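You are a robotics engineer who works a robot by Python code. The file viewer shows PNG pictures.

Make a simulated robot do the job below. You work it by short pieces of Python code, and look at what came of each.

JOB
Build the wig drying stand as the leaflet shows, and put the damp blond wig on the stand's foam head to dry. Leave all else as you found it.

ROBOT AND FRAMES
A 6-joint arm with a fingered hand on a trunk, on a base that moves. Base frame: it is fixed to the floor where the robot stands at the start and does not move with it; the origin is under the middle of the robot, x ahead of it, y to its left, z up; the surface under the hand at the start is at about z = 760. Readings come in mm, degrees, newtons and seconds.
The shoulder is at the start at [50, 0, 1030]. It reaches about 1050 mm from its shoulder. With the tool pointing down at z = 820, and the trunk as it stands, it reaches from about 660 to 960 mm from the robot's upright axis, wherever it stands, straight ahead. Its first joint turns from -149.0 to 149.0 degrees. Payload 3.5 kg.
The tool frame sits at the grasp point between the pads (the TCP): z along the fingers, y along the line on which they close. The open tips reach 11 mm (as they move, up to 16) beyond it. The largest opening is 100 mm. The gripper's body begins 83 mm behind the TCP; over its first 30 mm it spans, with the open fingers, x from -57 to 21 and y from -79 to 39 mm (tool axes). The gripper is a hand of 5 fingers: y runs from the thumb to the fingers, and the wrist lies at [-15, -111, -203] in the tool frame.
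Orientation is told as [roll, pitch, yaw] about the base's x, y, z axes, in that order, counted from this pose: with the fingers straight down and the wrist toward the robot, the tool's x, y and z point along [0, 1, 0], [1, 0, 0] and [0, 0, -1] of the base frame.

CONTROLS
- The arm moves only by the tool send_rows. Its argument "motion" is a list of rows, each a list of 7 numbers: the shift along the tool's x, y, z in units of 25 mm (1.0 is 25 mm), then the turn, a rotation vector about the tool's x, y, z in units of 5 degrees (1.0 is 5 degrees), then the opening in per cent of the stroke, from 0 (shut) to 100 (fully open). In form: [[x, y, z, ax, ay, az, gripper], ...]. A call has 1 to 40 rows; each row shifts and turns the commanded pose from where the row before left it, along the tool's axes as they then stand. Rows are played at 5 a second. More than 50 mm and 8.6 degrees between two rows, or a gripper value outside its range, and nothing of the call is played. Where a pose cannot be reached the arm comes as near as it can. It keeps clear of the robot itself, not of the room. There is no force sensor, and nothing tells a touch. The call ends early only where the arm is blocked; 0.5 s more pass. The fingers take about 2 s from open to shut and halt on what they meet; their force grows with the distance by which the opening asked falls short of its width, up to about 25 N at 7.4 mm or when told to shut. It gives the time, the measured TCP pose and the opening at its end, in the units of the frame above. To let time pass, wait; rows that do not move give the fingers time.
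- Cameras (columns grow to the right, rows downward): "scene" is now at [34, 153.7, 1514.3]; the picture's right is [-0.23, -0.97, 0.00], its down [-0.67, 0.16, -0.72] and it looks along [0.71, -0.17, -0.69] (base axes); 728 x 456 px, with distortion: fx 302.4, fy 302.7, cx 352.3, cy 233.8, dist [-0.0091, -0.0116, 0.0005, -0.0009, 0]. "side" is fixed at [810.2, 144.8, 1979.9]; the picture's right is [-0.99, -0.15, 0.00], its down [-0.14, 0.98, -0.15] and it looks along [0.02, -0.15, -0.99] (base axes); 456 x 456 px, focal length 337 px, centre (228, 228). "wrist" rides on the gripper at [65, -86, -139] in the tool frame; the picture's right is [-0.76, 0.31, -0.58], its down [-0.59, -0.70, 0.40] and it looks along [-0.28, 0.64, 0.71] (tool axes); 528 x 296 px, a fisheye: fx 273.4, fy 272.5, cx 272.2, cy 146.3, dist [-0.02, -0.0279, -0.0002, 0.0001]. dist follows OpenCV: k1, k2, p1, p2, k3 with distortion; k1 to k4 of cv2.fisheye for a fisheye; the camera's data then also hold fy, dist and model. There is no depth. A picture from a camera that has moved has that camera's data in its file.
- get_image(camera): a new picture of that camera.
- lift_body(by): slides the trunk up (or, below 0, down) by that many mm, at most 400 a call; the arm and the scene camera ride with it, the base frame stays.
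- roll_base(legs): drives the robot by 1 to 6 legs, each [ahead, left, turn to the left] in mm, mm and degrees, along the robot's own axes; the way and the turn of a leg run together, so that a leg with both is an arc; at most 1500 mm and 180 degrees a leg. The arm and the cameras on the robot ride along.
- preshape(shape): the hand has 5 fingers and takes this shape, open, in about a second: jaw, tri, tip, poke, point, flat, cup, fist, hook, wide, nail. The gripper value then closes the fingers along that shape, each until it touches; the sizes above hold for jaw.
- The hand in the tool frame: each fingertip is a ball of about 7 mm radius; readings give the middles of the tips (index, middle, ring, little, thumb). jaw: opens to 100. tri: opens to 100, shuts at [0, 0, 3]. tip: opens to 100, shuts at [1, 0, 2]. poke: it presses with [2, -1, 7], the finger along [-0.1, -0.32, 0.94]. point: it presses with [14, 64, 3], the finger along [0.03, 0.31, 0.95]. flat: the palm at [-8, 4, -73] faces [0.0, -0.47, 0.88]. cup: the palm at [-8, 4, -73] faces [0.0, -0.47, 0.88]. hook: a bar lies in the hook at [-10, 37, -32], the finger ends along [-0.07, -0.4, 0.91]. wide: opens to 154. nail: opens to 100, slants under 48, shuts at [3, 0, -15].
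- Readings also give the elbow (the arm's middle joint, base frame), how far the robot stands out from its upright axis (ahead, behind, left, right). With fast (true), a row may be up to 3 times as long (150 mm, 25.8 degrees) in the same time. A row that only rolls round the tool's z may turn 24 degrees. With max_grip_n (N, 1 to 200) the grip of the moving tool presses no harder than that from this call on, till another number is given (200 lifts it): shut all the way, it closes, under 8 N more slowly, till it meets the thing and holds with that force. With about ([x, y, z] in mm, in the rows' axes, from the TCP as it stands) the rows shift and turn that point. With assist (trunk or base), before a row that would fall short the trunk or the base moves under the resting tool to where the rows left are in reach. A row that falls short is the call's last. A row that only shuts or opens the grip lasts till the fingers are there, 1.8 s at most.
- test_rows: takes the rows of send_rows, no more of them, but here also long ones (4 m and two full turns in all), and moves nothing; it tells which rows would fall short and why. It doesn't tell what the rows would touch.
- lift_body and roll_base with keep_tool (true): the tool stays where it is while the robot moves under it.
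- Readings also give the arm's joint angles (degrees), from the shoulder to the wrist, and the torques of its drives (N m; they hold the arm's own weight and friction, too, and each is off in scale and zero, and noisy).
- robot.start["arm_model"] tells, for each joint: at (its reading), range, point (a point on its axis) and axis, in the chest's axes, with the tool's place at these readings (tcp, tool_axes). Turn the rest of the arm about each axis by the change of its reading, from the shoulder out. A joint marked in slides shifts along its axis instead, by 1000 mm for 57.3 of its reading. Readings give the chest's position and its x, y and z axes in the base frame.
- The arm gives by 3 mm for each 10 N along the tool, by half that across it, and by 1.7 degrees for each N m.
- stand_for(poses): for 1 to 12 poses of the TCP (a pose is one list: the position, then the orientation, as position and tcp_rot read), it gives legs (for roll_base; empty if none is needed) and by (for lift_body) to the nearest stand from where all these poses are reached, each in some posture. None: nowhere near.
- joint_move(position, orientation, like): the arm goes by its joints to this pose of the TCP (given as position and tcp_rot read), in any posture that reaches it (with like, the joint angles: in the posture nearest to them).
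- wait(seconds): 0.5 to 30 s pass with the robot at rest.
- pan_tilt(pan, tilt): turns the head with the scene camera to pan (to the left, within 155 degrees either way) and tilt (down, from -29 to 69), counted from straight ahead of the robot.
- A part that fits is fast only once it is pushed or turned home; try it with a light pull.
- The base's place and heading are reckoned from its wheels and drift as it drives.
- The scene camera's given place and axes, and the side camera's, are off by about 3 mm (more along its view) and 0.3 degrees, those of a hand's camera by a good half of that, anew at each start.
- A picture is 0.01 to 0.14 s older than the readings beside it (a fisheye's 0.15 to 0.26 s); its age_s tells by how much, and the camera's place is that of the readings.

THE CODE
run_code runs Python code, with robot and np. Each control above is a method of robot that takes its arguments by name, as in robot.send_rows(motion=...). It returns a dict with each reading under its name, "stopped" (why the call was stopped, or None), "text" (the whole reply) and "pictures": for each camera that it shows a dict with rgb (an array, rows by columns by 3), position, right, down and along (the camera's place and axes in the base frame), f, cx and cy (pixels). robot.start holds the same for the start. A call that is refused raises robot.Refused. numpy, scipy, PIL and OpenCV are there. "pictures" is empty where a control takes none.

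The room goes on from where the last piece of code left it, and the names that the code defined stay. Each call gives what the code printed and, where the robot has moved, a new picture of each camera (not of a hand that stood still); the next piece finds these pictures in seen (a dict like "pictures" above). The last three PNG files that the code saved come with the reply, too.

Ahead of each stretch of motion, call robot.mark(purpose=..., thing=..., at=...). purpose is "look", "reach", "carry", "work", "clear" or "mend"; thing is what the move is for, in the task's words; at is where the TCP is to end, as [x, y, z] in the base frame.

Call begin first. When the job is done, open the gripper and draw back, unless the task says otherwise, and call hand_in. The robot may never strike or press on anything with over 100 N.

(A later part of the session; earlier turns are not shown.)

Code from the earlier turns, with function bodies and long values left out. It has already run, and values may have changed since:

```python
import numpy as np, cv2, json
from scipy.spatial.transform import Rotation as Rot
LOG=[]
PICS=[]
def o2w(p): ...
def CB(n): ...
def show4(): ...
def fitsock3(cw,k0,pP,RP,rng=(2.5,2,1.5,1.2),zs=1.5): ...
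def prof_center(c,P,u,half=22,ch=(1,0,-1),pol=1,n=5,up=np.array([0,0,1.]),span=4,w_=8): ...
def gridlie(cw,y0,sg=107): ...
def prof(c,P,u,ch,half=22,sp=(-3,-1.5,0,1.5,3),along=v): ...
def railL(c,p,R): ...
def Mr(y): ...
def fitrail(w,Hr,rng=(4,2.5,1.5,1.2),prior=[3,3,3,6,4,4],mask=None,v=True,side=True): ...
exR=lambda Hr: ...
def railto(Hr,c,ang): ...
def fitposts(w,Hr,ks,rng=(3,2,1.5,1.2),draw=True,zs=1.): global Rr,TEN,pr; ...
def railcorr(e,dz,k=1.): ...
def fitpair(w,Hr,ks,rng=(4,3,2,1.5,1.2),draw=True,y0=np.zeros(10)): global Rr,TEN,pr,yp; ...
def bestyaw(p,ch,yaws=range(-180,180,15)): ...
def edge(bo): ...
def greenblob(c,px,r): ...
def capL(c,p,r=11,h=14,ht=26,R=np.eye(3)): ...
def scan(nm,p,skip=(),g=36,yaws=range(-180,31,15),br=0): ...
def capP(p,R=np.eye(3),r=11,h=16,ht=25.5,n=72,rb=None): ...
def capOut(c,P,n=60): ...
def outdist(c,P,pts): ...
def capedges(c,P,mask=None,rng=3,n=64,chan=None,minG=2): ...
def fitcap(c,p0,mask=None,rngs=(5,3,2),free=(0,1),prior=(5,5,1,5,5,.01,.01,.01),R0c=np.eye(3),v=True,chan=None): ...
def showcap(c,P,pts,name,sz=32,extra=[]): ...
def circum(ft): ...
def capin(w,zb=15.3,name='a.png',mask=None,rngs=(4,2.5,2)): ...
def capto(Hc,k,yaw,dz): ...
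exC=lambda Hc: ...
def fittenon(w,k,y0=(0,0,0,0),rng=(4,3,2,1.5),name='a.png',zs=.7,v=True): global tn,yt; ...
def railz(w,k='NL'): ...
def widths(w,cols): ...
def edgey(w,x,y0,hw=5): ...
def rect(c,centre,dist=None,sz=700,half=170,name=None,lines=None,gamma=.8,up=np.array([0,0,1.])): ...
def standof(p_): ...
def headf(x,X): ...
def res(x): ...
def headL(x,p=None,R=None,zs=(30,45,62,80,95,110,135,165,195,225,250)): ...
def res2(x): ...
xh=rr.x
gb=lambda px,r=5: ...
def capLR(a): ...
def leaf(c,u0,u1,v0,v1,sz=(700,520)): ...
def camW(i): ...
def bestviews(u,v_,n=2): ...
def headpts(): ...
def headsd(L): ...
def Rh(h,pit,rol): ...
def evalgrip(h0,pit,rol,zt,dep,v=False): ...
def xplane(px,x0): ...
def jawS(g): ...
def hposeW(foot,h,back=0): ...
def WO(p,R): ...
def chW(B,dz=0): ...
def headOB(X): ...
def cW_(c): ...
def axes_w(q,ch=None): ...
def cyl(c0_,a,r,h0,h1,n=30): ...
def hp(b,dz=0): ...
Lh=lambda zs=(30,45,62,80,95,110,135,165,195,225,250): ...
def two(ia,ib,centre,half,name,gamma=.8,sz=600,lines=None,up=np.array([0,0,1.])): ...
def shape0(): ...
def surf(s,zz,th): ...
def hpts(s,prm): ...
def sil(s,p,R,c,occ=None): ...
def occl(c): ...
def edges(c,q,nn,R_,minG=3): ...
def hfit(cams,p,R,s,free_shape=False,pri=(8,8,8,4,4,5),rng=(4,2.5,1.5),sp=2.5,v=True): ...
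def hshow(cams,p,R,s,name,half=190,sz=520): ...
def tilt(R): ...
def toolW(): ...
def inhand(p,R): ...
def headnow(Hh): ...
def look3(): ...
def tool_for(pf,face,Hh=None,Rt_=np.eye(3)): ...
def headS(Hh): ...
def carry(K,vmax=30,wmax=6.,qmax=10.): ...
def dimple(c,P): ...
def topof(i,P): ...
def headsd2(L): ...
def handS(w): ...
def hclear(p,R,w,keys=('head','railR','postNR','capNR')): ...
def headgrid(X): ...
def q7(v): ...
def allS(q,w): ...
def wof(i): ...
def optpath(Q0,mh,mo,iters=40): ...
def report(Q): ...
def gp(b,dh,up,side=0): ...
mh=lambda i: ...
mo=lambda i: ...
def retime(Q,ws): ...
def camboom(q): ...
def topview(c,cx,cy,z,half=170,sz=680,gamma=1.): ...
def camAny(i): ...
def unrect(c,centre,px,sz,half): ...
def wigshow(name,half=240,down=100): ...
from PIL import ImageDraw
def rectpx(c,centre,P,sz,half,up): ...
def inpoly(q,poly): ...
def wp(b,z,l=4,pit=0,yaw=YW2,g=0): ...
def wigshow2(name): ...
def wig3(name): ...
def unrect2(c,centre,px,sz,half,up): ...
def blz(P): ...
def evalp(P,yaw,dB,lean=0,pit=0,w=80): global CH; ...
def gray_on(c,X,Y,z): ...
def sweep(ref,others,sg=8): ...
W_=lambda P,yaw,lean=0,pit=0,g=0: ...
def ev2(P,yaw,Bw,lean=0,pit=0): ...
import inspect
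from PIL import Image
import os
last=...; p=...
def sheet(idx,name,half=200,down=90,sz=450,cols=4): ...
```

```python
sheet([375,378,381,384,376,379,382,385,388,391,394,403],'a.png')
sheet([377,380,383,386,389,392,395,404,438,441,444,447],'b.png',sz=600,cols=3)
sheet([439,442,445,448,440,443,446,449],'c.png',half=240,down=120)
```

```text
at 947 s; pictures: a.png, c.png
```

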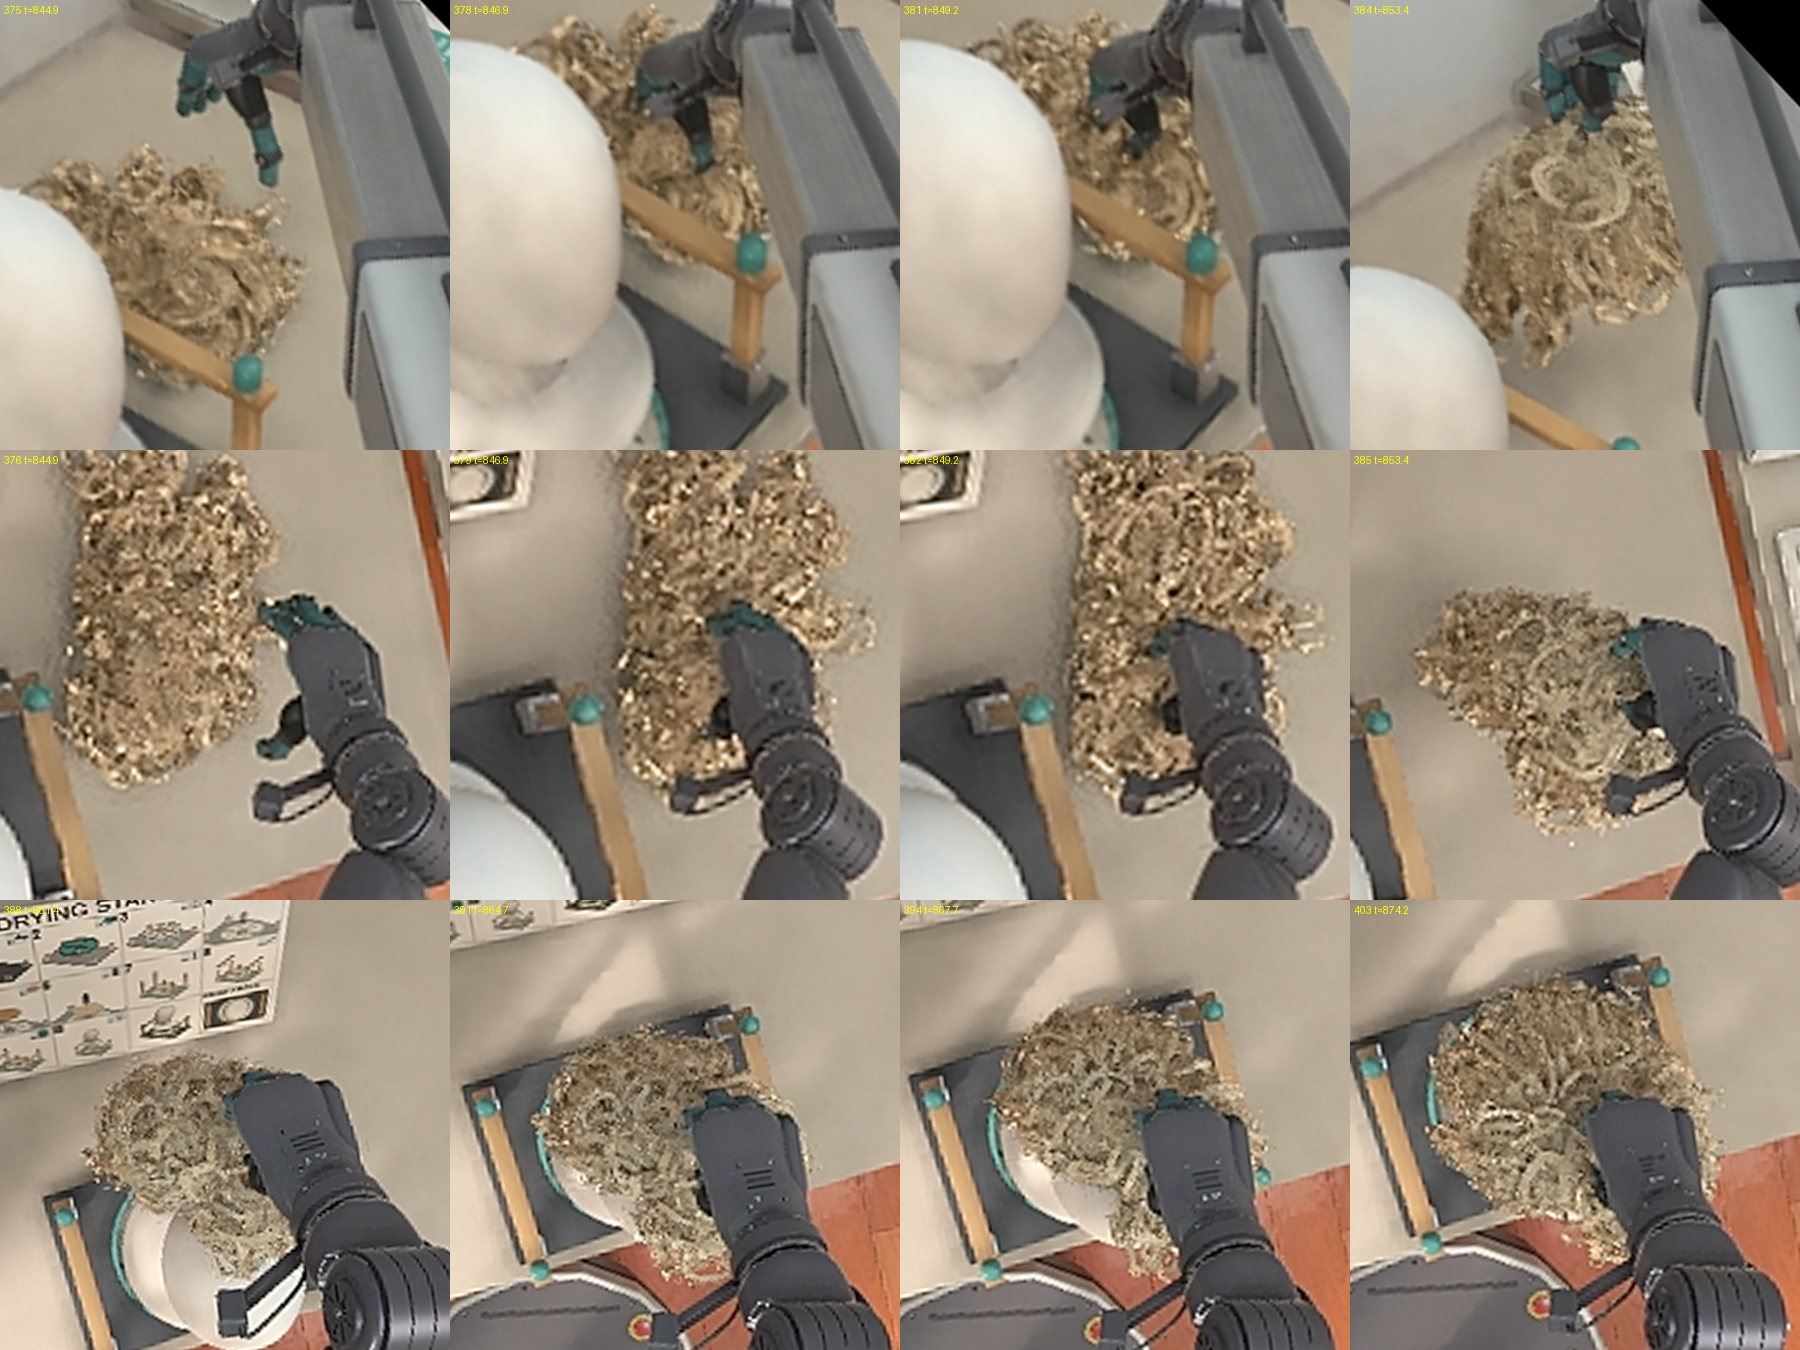

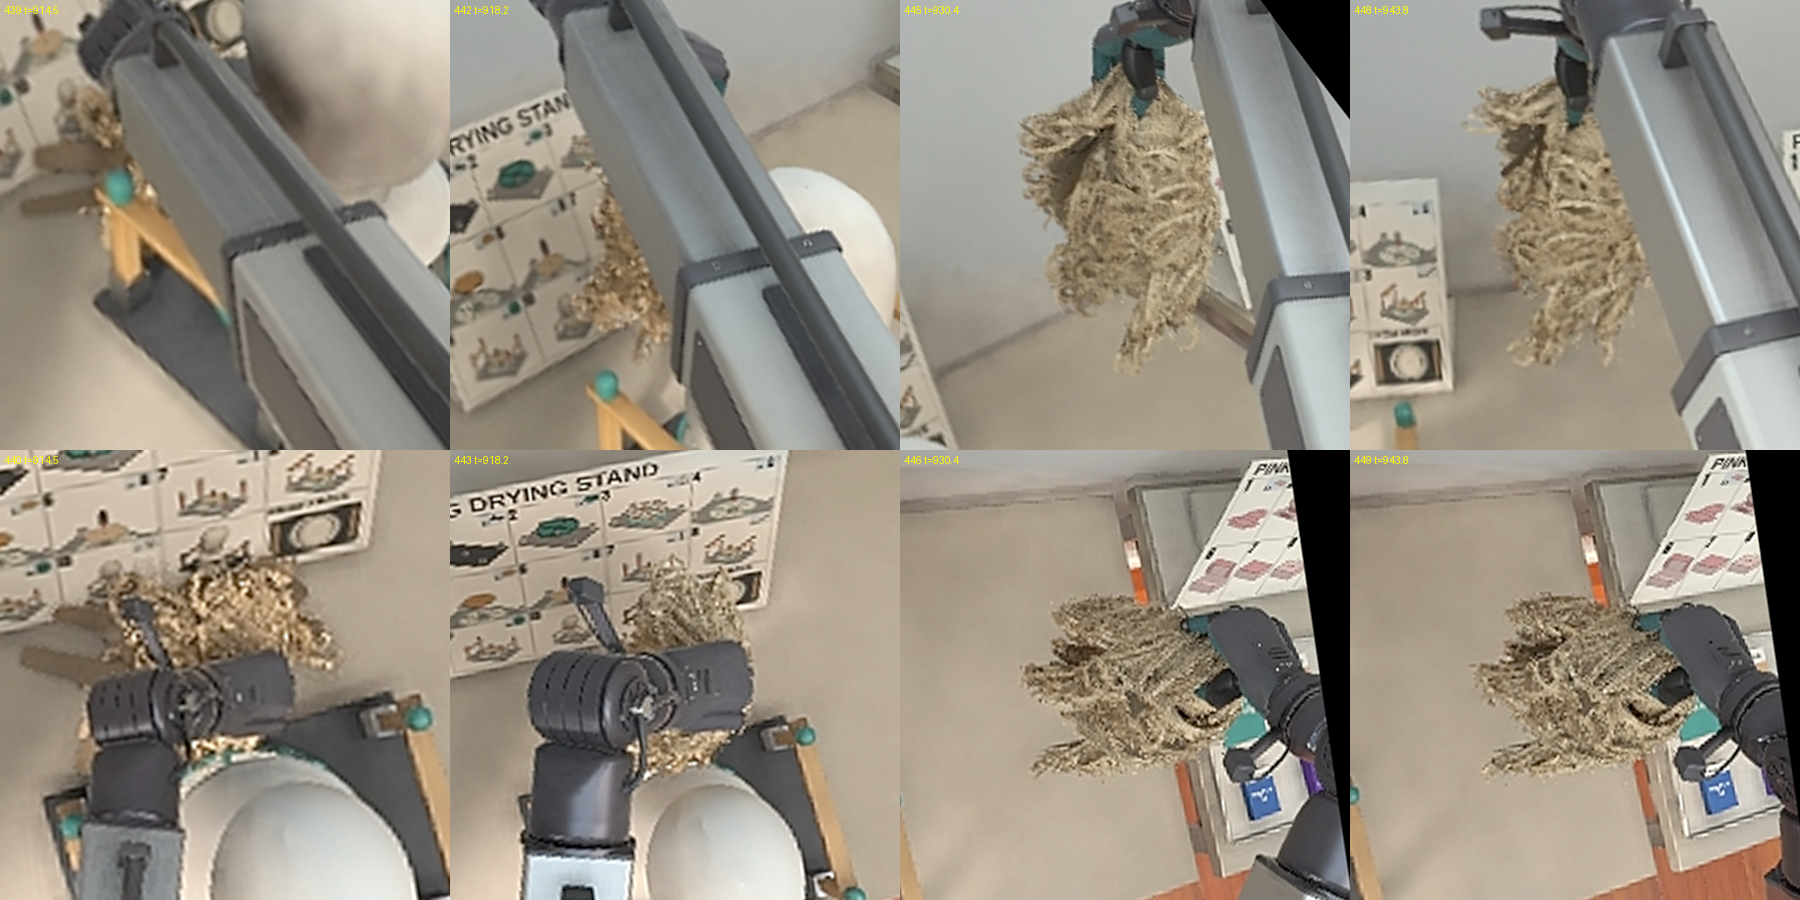

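View /workdir/runs/start0/b.png

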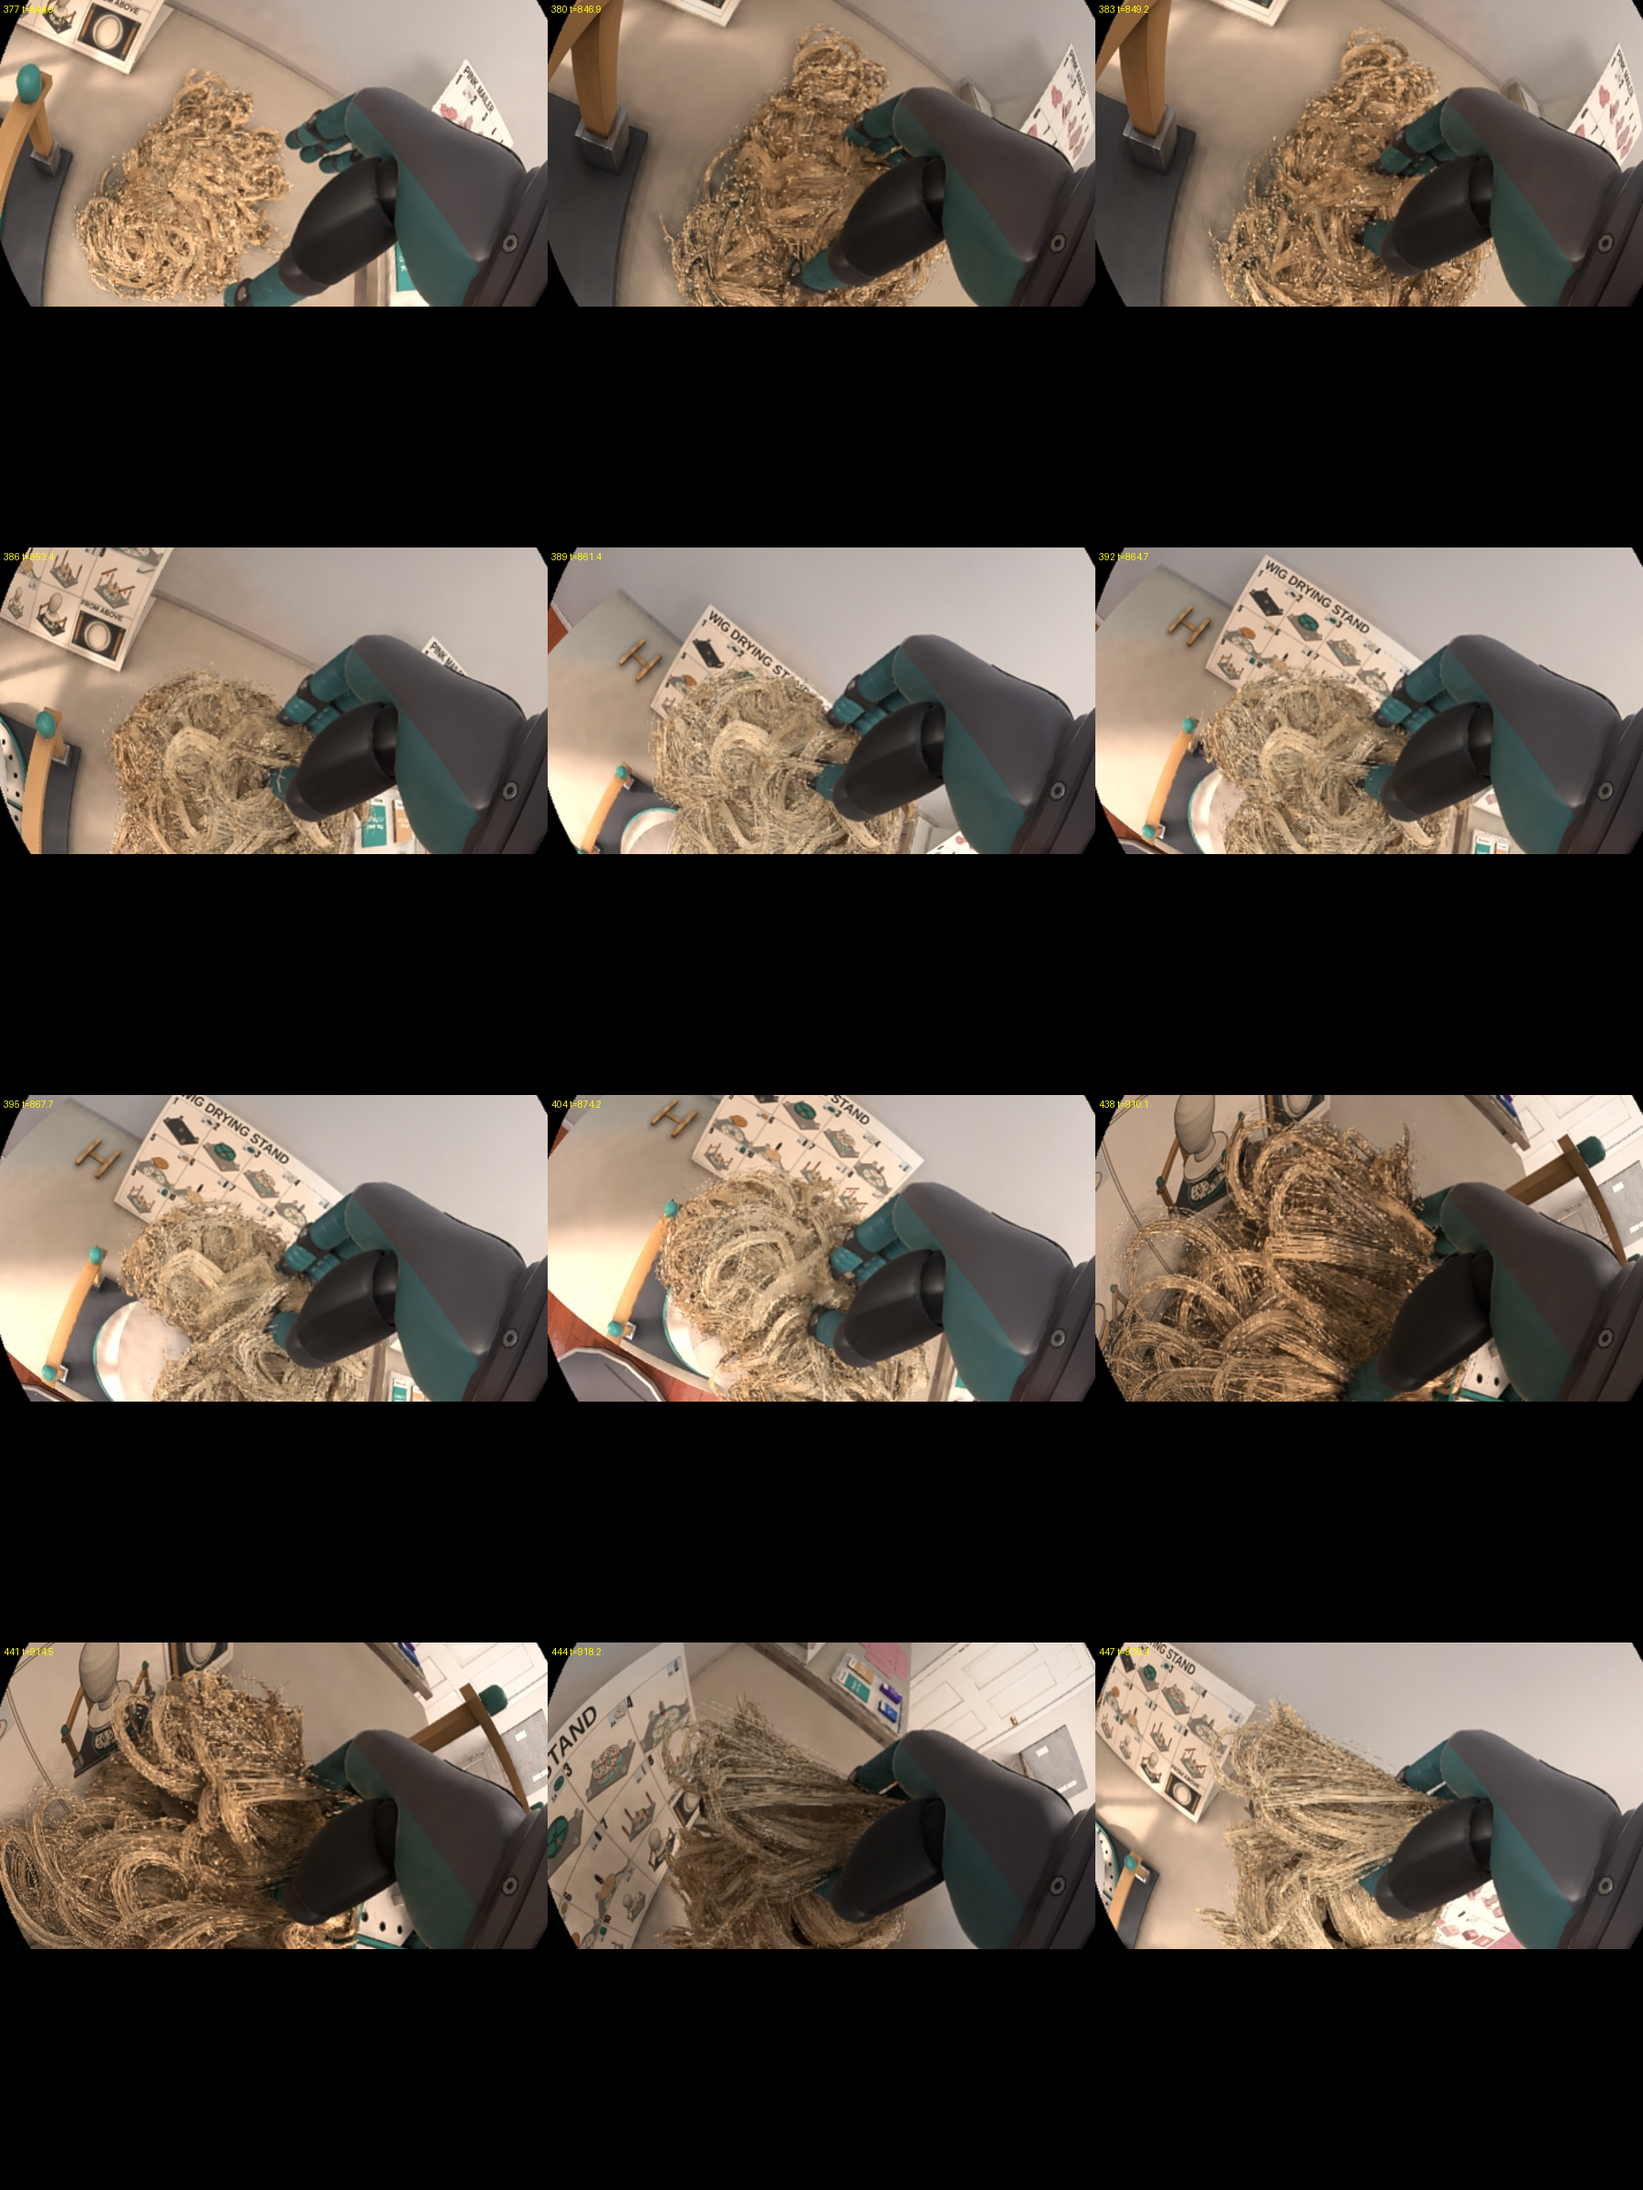

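```python
import time
print(os.cpu_count())
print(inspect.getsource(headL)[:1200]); print(np.round(xh,1))
t=time.time();A=np.random.rand(900,900);B=np.linalg.solve(A+900*np.eye(900),A);print(time.time()-t)
```

```text
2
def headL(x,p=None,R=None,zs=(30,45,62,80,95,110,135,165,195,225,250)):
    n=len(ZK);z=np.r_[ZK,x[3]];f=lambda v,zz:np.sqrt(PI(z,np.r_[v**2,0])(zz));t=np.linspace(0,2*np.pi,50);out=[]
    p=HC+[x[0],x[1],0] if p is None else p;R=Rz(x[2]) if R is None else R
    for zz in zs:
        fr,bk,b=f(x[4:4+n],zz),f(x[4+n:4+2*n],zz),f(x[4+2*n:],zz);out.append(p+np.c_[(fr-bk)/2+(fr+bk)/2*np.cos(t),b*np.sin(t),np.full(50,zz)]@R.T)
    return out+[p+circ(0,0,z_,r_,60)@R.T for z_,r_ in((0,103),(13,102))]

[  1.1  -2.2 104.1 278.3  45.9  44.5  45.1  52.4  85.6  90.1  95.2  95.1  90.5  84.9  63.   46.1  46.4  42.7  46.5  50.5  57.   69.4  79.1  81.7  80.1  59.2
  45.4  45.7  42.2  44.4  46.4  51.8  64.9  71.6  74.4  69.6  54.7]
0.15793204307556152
at 947 s; pictures: none, as the robot has not moved
```

```python
import scipy.sparse as sp
from scipy.spatial import Delaunay, cKDTree
def mkwig(a=.095,b=.082,c=.092,rings=(6,12,18,20,20),thF=78,thB=100,Lb=.13,Lf=.0,ds=.027):
    # wig frame: x = front, z up, pole at origin
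    V=[[0,0,0]];UV=[[0,0]];nr=len(rings)
    for k,n in enumerate(rings):
        for j in range(n):
            ph=2*np.pi*(j+(.5 if k==nr-1 else 0))/n;thm=np.radians((thF+thB)/2+(thF-thB)/2*np.cos(ph));th=thm*(k+1)/nr
            V.append([a*np.sin(th)*np.cos(ph),b*np.sin(th)*np.sin(ph),c*(np.cos(th)-1)]);UV.append([(k+1)*np.cos(ph),(k+1)*np.sin(ph)])
    T=[list(t) for t in Delaunay(np.array(UV)).simplices];nc=len(V);n=rings[-1];rim=list(range(nc-n,nc));tips=[]
    for j in range(n):
        i0,i1=rim[j],rim[(j+1)%n];ph=2*np.pi*(j+1)/n;u=(1-np.cos(ph))/2;L=Lf+(Lb-Lf)*np.clip((u-.12)/.6,0,1);m=int(round(L/ds))
        d=np.array([.15*np.cos(ph),.15*np.sin(ph),-1]);d/=np.linalg.norm(d)
        for s in range(m):
            p0=np.array(V[i0])+d*ds;p1=np.array(V[i1])+d*ds;V+= [list(p0),list(p1)];j0,j1=len(V)-2,len(V)-1
            T+=[[i0,j0,j1],[i0,j1,i1]];i0,i1=j0,j1
        tips.append(i0)
    V=np.array(V);T=np.array(T)
    for t in T:
        nn=np.cross(V[t[1]]-V[t[0]],V[t[2]]-V[t[0]])
        if nn@((V[t].mean(0)-[0,0,-c])*[1,1,1 if t.max()<nc else 0])<0:t[[1,2]]=t[[2,1]]
    ed={}
    for t in T:
        for k in range(3):ed[(t[k],t[(k+1)%3])]=t[(k+2)%3]
    E=np.array([e for e in ed if e[0]<e[1] or (e[1],e[0]) not in ed]);H=np.array([[e[0],e[1],ed[e],ed[(e[1],e[0])]] for e in ed if e[0]<e[1] and (e[1],e[0]) in ed])
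    return dict(V=V,T=T,E=E,H=H,nc=nc,rim=np.array(rim),tips=np.array(tips))
def crs(a,b):return np.stack([a[1]*b[2]-a[2]*b[1],a[2]*b[0]-a[0]*b[2],a[0]*b[1]-a[1]*b[0]])
def dt3(a,b):return a[0]*b[0]+a[1]*b[1]+a[2]*b[2]
class Cloth:
    # arrays: (3,n,B)
    def __init__(s,w,D,mu,M=.2,ke=900.,dt=4e-4):
        s.w=w;s.D=np.array(D,np.float32);s.mu=np.array(mu,np.float32);s.B=B=len(s.D);V=w['V'];s.n=n=len(V);s.m=M/n;s.ke=ke;s.dt=dt
        s.X=np.repeat(V.T[:,:,None],B,2).astype(np.float32);s.U=np.zeros_like(s.X);E=w['E'];H=w['H']
        s.L0=np.linalg.norm(V[E[:,1]]-V[E[:,0]],axis=1)[:,None].astype(np.float32)
        s.GE=sp.csr_matrix((np.r_[np.ones(len(E)),-np.ones(len(E))],(np.r_[E[:,0],E[:,1]],np.r_[np.arange(len(E)),np.arange(len(E))])),shape=(n,len(E)),dtype=np.float32)
        s.GH=sp.csr_matrix((np.ones(4*len(H)),(H.T.ravel(),np.arange(4*len(H)))),shape=(n,4*len(H)),dtype=np.float32)
        s.th0=0;th,_,kk=s.hinge();s.th0=th;s.kk=kk;s.anc=s.X.copy();s.Fb=0;s.pin=None;s.pairs=None;s.head=False;s.floor=-10;s.k=0
        s.far=np.linalg.norm(V[:,None]-V[None],axis=2)>.04
    def hinge(s):
        H=s.w['H'];x0,x1,x2,x3=[s.X[:,H[:,k]] for k in range(4)];e=x1-x0;n1=crs(e,x2-x0);n2=crs(x3-x0,e);l2=dt3(e,e);l=np.sqrt(l2);a1=dt3(n1,n1);a2=dt3(n2,n2)
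        th=np.arctan2(dt3(crs(n1,n2),e)/l,dt3(n1,n2));g2=-n1*(l/a1);g3=-n2*(l/a2);t2=dt3(x2-x0,e)/l2;t3=dt3(x3-x0,e)/l2
        return th,np.concatenate([-(1-t2)*g2-(1-t3)*g3,-t2*g2-t3*g3,g2,g3],1),2*l2/(np.sqrt(a1)+np.sqrt(a2))
    def sdf(s,X):
        d=X[2]-s.floor;N=np.zeros_like(X);N[2]=1
        if s.head:
            z=X[2]+.082;ax=np.where(X[0]>0,.095,.084);az=np.where(z>0,.084,.12);q=np.stack([X[0]/ax,X[1]/.076,z/az]);k0=np.sqrt(dt3(q,q));g=np.stack([q[0]/ax,q[1]/.076,q[2]/az]);k1=np.sqrt(dt3(g,g))+1e-9
            dh=k0*(k0-1)/k1;m=dh<d;d=np.where(m,dh,d);N=np.where(m,g/k1,N)
        return d,N
    def step(s,tgt=None):
        X,U=s.X,s.U;E=s.w['E'];e=X[:,E[:,1]]-X[:,E[:,0]];l=np.sqrt(dt3(e,e));e/=l
        f=e*(s.ke*(l-s.L0)+.12*dt3(U[:,E[:,1]]-U[:,E[:,0]],e));F=np.stack([s.GE@f[k] for k in range(3)])
        if s.k%2==0:
            th,G,_=s.hinge();dth=(th-s.th0+np.pi)%(2*np.pi)-np.pi;t=-s.D*s.kk*dth;G*=np.tile(t,(4,1));s.Fb=np.stack([s.GH@G[k] for k in range(3)])
        F+=s.Fb;F[2]-=9.81*s.m;F-=s.m*5*U
        d,N=s.sdf(X);un=dt3(U,N);fn=np.maximum(-400*d-.2*un*(d<0),0)*(d<0);sl=X-s.anc;sl-=N*dt3(sl,N);ft=-300*sl-.15*(U-N*un);a=np.sqrt(dt3(ft,ft))+1e-12;sc=np.minimum(1,s.mu*fn/a)
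        F+=N*fn+ft*sc;s.anc=X-sl*sc;s.fn=fn
        if tgt is not None:
            Wp,P,on=tgt;xp=np.einsum('pnb,knb->kpb',Wp,X);up=np.einsum('pnb,knb->kpb',Wp,U);F+=np.einsum('pnb,kpb->knb',Wp,(700*(P-xp)-.2*up)*on)
        U+=F*(s.dt/s.m);X+=U*s.dt;s.k+=1
    def run(s,T,fn=None):
        n=int(T/s.dt);tg=None
        for i in range(n):
            if fn and i%5==0:tg=fn(i/(n-1))
            s.step(tg)
def drawc(s,b,view,sz=260,half=.2,cz=-.08,cx=0):
    X=s.X[:,:,b].T.astype(float);T=s.w['T'];r,u={'side':([1,0,0],[0,0,1]),'front':([0,1,0],[0,0,1]),'top':([1,0,0],[0,1,0]),'bot':([1,0,0],[0,-1,0])}[view];r=np.array(r);u=np.array(u);f=np.cross(r,u)
    c=np.array([cx,0,cz]);P=lambda Y:np.c_[((Y-c)@r/half+1)*sz/2,(1-(Y-c)@u/half)*sz/2];im=Image.new('RGB',(sz,sz),(235,235,235));d=ImageDraw.Draw(im)
    pol=[]
    for t in T:
        nn=np.cross(X[t[1]]-X[t[0]],X[t[2]]-X[t[0]]);nn/=np.linalg.norm(nn)+1e-12;k=nn@f;col=((230,180,60) if t.max()<s.w['nc'] else (200,120,60)) if k>0 else (90,110,200)
        pol.append((X[t].mean(0)@f,P(X[t]),tuple(int(v*(.5+.5*abs(k))) for v in col)))
    if s.head:
        hp=lambda th,ph:np.array([np.sin(th)*np.cos(ph)*(.092 if np.cos(ph)>0 else .081),np.sin(th)*np.sin(ph)*.073,-.082+np.cos(th)*(.081 if th<np.pi/2 else .117)])
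        for th in np.arange(0,np.pi-.01,np.pi/10):
            for ph in np.arange(0,2*np.pi-.01,np.pi/8):
                Q=np.array([hp(th,ph),hp(th+np.pi/10,ph),hp(th+np.pi/10,ph+np.pi/8),hp(th,ph+np.pi/8)]);pol.append((Q.mean(0)@f-.004,P(Q),(255,255,255)))
    for _,q,col in sorted(pol,key=lambda t:t[0]):d.polygon([tuple(p) for p in q],fill=col,outline=(120,120,120))
    q=P(X[:1])[0];d.ellipse([q[0]-3,q[1]-3,q[0]+3,q[1]+3],fill=(255,0,0));return im
def sheetc(s,name,views=('side','front','bot'),lab=None,sz=220,**k):
    W=Image.new('RGB',(s.B*sz,len(views)*sz))
    for b in range(s.B):
        for j,v in enumerate(views):
            im=drawc(s,b,v,sz=sz,**k)
            if j==0:ImageDraw.Draw(im).text((2,2),lab[b] if lab else f'D={s.D[b]:.1e} mu={s.mu[b]:.1f}',fill=(0,0,0))
            W.paste(im,(b*sz,j*sz))
    if name:W.save(name)
    return W
wg=mkwig();print(len(wg['V']),len(wg['E']),len(wg['H']))
Ds=[5e-6,1e-5,2e-5,4e-5,8e-5,1.6e-4]
s=Cloth(wg,Ds,[.8]*6)
# lying on its side
s.X=np.einsum('ij,jnb->inb',Rot.from_euler('x',90,degrees=True).as_matrix().astype(np.float32),s.X);s.floor=-.105;s.anc=s.X.copy()
t=time.time();s.run(1.5);print(time.time()-t,np.round(1000*(s.X[2,:wg['nc']].max(0)-s.floor)))
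sheetc(s,'a.png',views=('side','front','top'))
```

```text
187 428 298
2.7658631801605225 [71. 72. 72. 71. 70. 73.]
at 947 s; pictures: a.png
```

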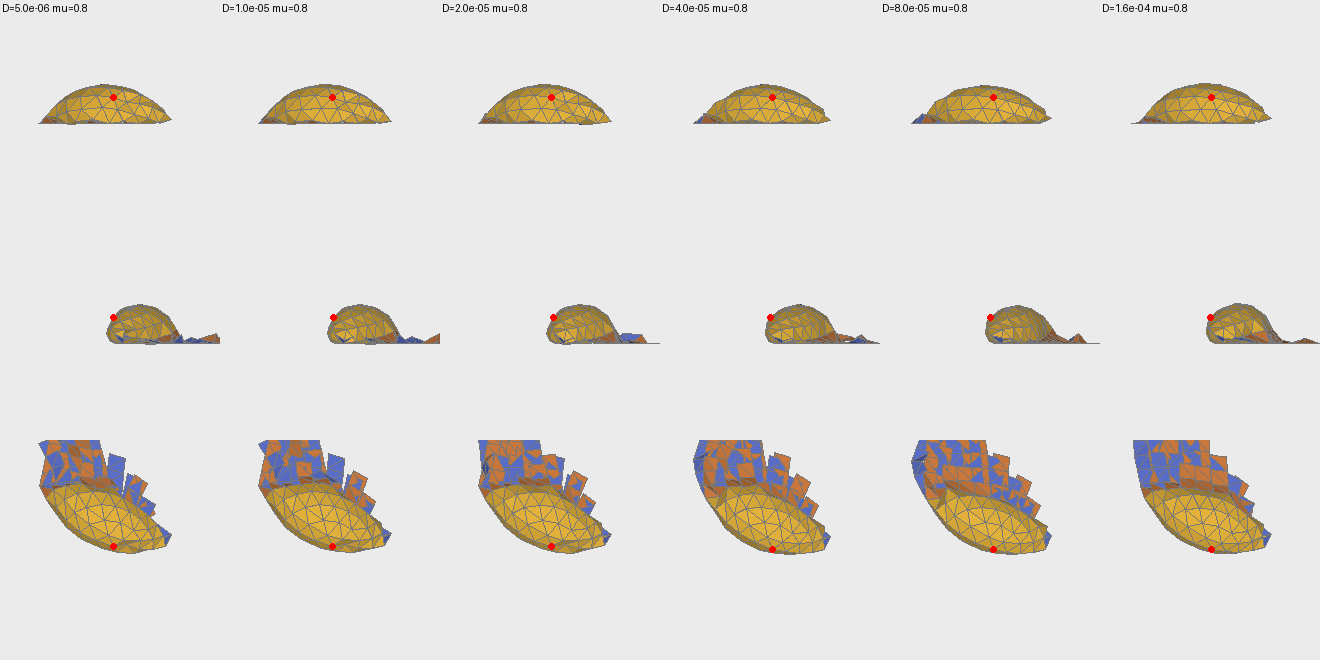

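```python
def bary(w,x,y):
    # point at arc offsets (x forward, y left) from the pole
    r=np.hypot(x,y);th=r/.09;ph=np.arctan2(y,x);P=np.array([.095*np.sin(th)*np.cos(ph),.082*np.sin(th)*np.sin(ph),.092*(np.cos(th)-1)])
    V=w['V'];best=None
    for t in w['T']:
        if t.max()>=w['nc']:continue
        A=np.vstack([V[t].T,np.ones(3)*10]);l=np.linalg.lstsq(A,np.r_[P,10],rcond=None)[0];l=np.clip(l,0,None);l/=l.sum();e=np.linalg.norm(l@V[t]-P)
        if best is None or e<best[0]:best=(e,t,l)
    o=np.zeros(len(V));o[best[1]]=best[2];return o
def setpinch(s,specs):
    # spec: (cx,cy,dir_deg,halfopen); four pins: two per side
    Wp=np.zeros((4,s.n,s.B),np.float32);Pend=np.zeros((3,4,s.B),np.float32);P0=Pend.copy();Rs=[]
    for b,(cx,cy,dr,h) in enumerate(specs):
        u=np.array([np.cos(np.radians(dr)),np.sin(np.radians(dr))]);v=np.array([-u[1],u[0]])
        for k,(su,sv) in enumerate([(1,.008),(1,-.014),(-1,.005),(-1,-.005)]):
            q=np.array([cx,cy])+u*su*h+v*sv;Wp[k,:,b]=bary(s.w,*q)
        p=Wp[:,:,b]@s.X[:,:,b].T;P0[:,:,b]=p.T;c=p.mean(0);ax=p[:2].mean(0)-p[2:].mean(0);ax/=np.linalg.norm(ax)
        Pend[:,:,b]=(p-np.outer((p-c)@ax,ax)*(1-.004/h)).T
    s.Wp,s.P0,s.P1=Wp,P0,Pend;s.c0=Pend.mean(1,keepdims=True);s.rel=Pend-s.c0
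def ss(u):return u*u*(3-2*u)
def closep(s,T=.6,rest_=1.):
    s.run(T,lambda u:(s.Wp,s.P0+(s.P1-s.P0)*ss(u),1));s.c=s.c0.copy();s.ang=np.zeros(s.B);s.run(rest_,lambda u:(s.Wp,s.P1,1))
def pinsat(s,c,ang):
    ca,sa=np.cos(np.radians(ang)),np.sin(np.radians(ang));r=s.rel
    return (c+np.stack([ca*r[0]+sa*r[2],r[1],-sa*r[0]+ca*r[2]])).astype(np.float32)
def mv(s,c,T,ang=None):
    c=np.array(c,float);c=(c.T[:,None,:] if c.ndim==2 else c[:,None,None]*np.ones((1,1,s.B)));c0=s.c.copy();a0=s.ang.copy();a1=a0 if ang is None else np.ones(s.B)*ang
    s.run(T,lambda u:(s.Wp,pinsat(s,c0+(c-c0)*ss(u),a0+(a1-a0)*ss(u)),1));s.c=c;s.ang=a1
def tele(s,c):
    c=np.array(c,float);c=(c.T[:,None,:] if c.ndim==2 else c[:,None,None]*np.ones((1,1,s.B)));s.X+=(c-s.c).astype(np.float32);s.anc=s.X.copy();s.c=c
def mouth(s):
    r=s.X[:,s.w['rim']];return np.round(1000*np.c_[np.ptp(r[0],axis=0),np.ptp(r[1],axis=0)]).astype(int).tolist()
Ds=[1e-5,5e-5,2e-4,6e-4]
s=Cloth(wg,Ds*2,[.8]*8,dt=3e-4);setpinch(s,[(0,0,0,.04)]*4+[(0,0,90,.04)]*4)
t=time.time();closep(s);print(time.time()-t,mouth(s));sheetc(s,'a.png',cz=-.12)
```

```text
5.204617261886597 [[58, 114], [103, 108], [107, 140], [96, 181], [145, 108], [175, 121], [170, 97], [164, 86]]
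at 947 s; pictures: a.png
```

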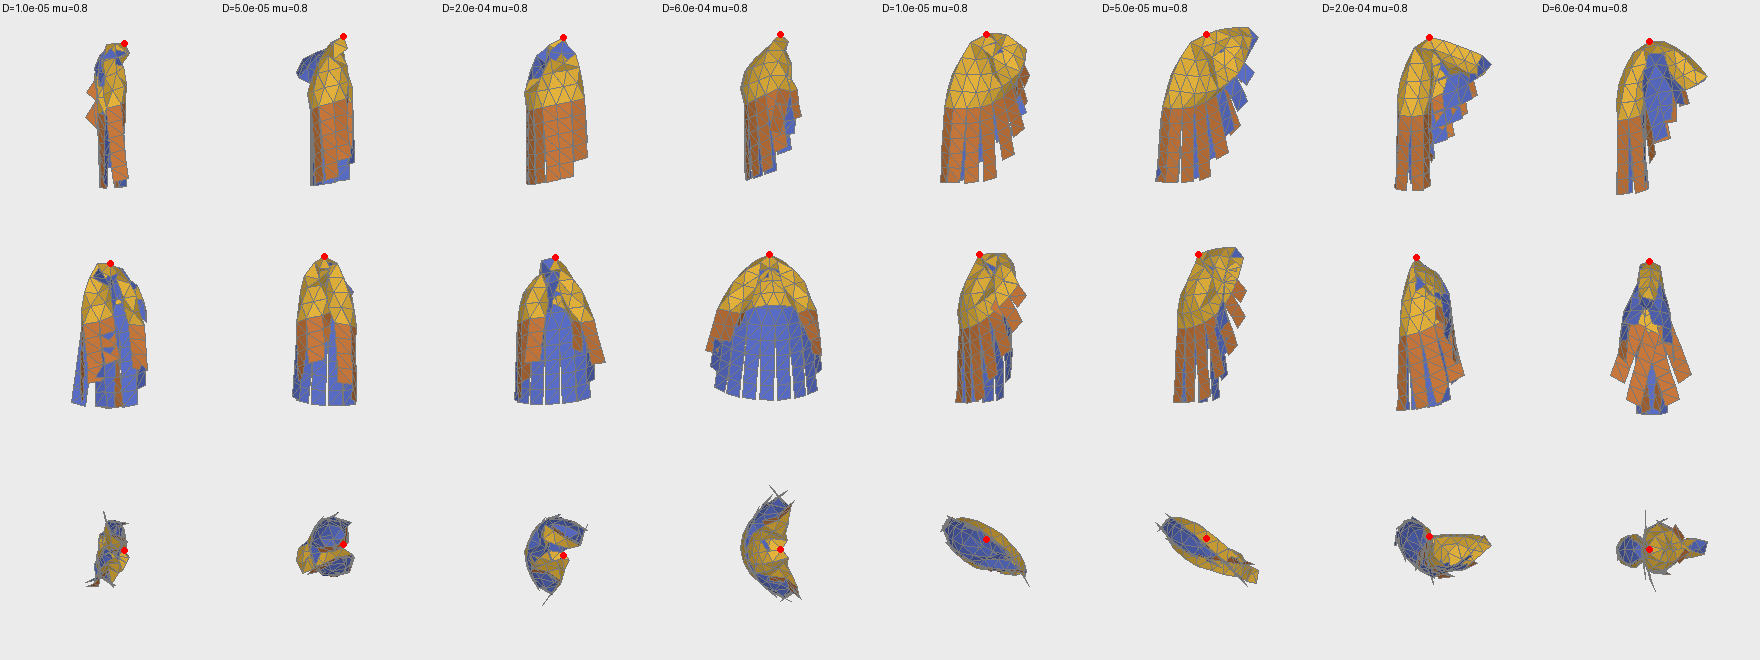

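```python
par=[(D,ke) for ke in (40,150,700) for D in (5e-5,2e-4,6e-4)]
def mk(par,mu=.8,dt=3e-4,w=None):
    s=Cloth(w or wg,[p[0] for p in par],np.ones(len(par))*mu,dt=dt);s.ke=np.array([p[1] for p in par],np.float32);s.lab=[f'D={p[0]:.0e} ke={p[1]}' for p in par];return s
for h,nm_ in((.02,'a.png'),(.032,'c.png')):
    s=mk(par);setpinch(s,[(0,0,0,h)]*len(par));closep(s);print(h,mouth(s),np.round(1000*(s.c[2,0]-s.X[2].min(0))));sheetc(s,nm_,cz=-.13,lab=s.lab,sz=200)
```

```text
0.02 [[71, 86], [89, 109], [120, 125], [69, 113], [105, 117], [123, 131], [118, 139], [126, 144], [130, 154]] [286. 286. 286. 273. 275. 274. 256. 258. 258.]
0.032 [[79, 89], [92, 90], [102, 132], [91, 76], [118, 94], [138, 106], [97, 72], [101, 103], [107, 107]] [279. 279. 276. 259. 263. 263. 254. 257. 254.]
at 947 s; pictures: a.png, c.png
```

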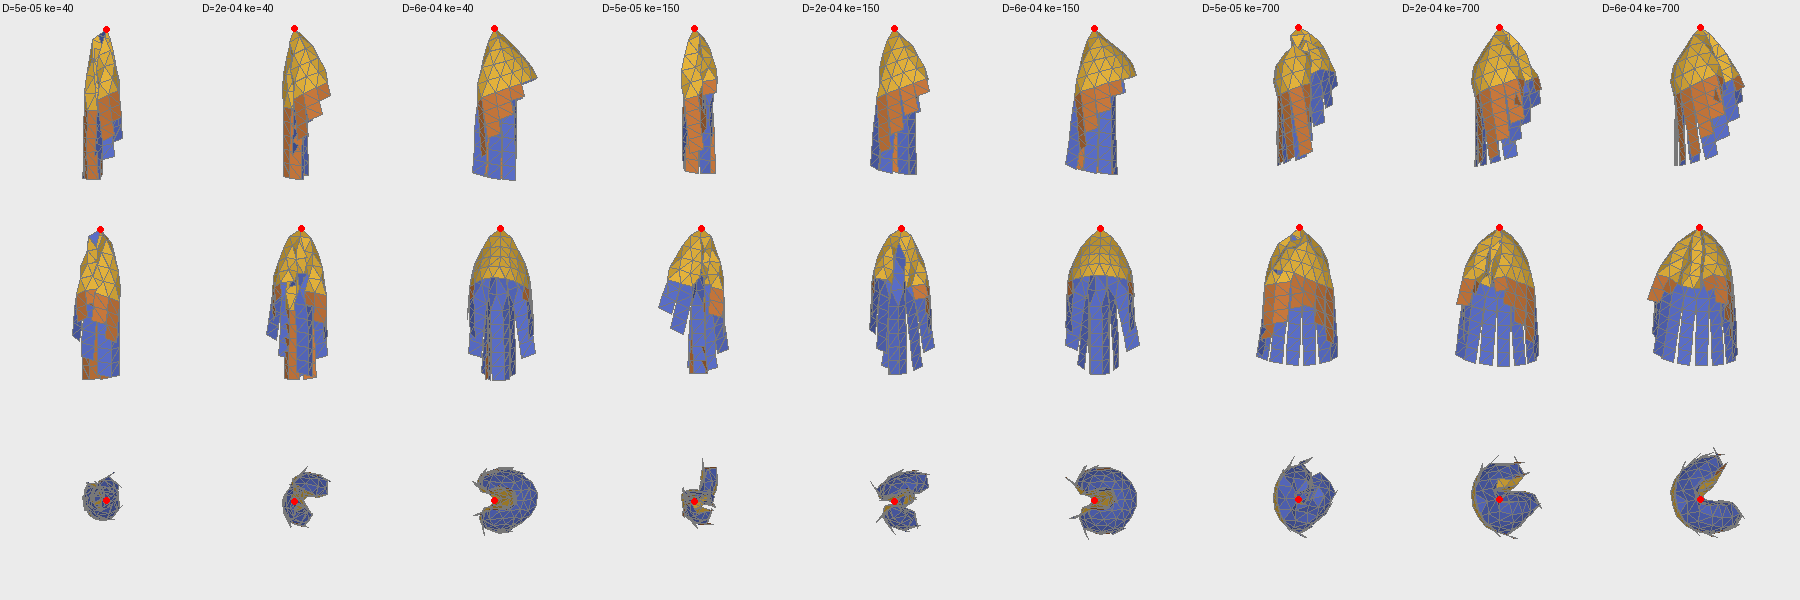

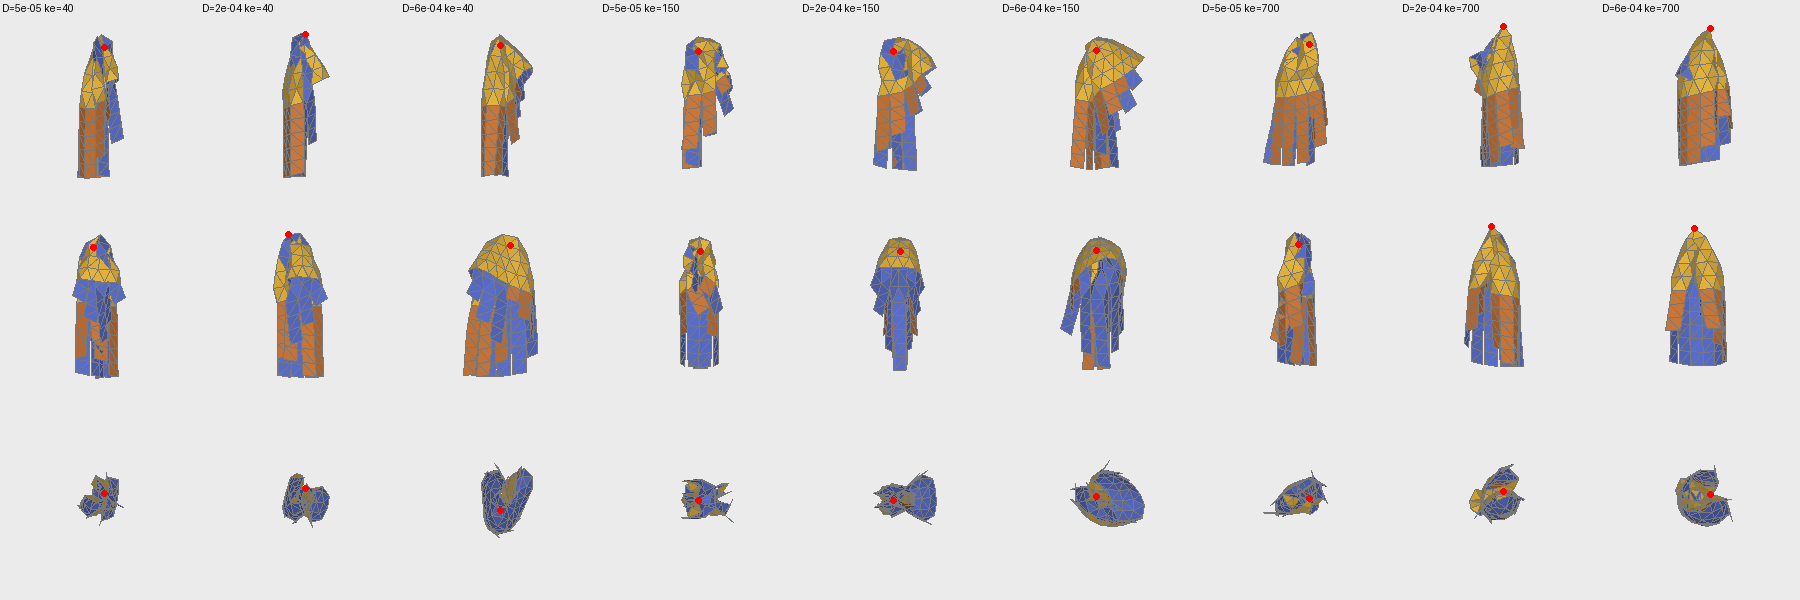

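```python
def path(s,pts,v=.2):
    # pts: list of (x,y,z,ang) each scalar or per-batch
    K=[np.vstack([s.c[:,0],s.ang])]+[np.stack([np.ones(s.B)*np.array(x) for x in p]) for p in pts];K=np.array(K)
    seg=np.maximum(np.linalg.norm(np.diff(K[:,:3],axis=0),axis=1).max(1)/v,.05);T=np.r_[0,np.cumsum(seg)]
    def f(u):
        t=(.5*u+.5*ss(u))*T[-1];i=min(np.searchsorted(T,t,'right')-1,len(seg)-1);k=K[i]+(K[i+1]-K[i])*(t-T[i])/seg[i];return s.Wp,pinsat(s,k[:3,None],k[3]),1
    s.run(T[-1],f);s.c=K[-1,:3,None];s.ang=K[-1,3]
def onhead(th,cl):
    th=np.radians(th);return ((np.where(th>0,.095,.084)+cl)*np.sin(th),0*th,-.082+(.084+cl)*np.cos(th))
def score(s):
    d,N=s.sdf(s.X);T=s.w['T'];T=T[T.max(1)<s.w['nc']];n=crs(s.X[:,T[:,1]]-s.X[:,T[:,0]],s.X[:,T[:,2]]-s.X[:,T[:,0]]);n/=np.sqrt(dt3(n,n))
    ok=(d[T].mean(1)<.02)&(dt3(n,N[:,T[:,0]])>.7)&(s.X[2,T[:,0]]>-.22);return np.round(100*ok.mean(0)).astype(int)
def release(s,T=1.2):
    s.run(T)
par=[(D,ke) for ke in (120,700) for D in (1e-4,3e-4,1e-3,2.5e-3)]
def trial(spec,pts,start,mu,name=None,v=.22,w=None):
    s=mk(par,mu,dt=2.5e-4,w=w);setpinch(s,[spec]*len(par));closep(s,.5,.7);tele(s,start);s.head=True;s.floor=-.38
    ims=[sheetc(s,None,views=('side','bot'),lab=s.lab,sz=190,cz=start[2]-.12,cx=start[0]+.03)]
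    path(s,pts,v);ims.append(sheetc(s,None,views=('side',),lab=s.lab,sz=190));release(s);ims.append(sheetc(s,None,views=('side','top'),lab=s.lab,sz=190))
    if name:
        W=Image.new('RGB',(ims[0].width,sum(i.height for i in ims)));y=0
        for i in ims:W.paste(i,(0,y));y+=i.height
        W.save(name)
    print(spec,mu,score(s),np.round(1000*s.X[0,0]).astype(int));return s
t=time.time()
s=trial((0,0,0,.025),[(0,0,.16,0),(0,0,.006,0)],(-.18,0,.16),.8,'a.png')
s=trial((.09,0,0,.02),[(-.04,0,.025,0)]+[onhead(a,.018)+(0,) for a in (0,20,40,60)]+[onhead(70,.008)+(0,)],(-.22,0,.025),.8,'c.png');print(time.time()-t)
```

```text
(0, 0, 0, 0.025) 0.8 [  0 100  91 100  76  43  36   0] [-181  -61  -50   -5  -34  -44  -41 -168]
(0.09, 0, 0, 0.02) 0.8 [ 0  0  0  0 43 26  0 81] [-159 -210 -182 -234   13   38 -200   10]
56.12111759185791
at 947 s; pictures: a.png, c.png
```

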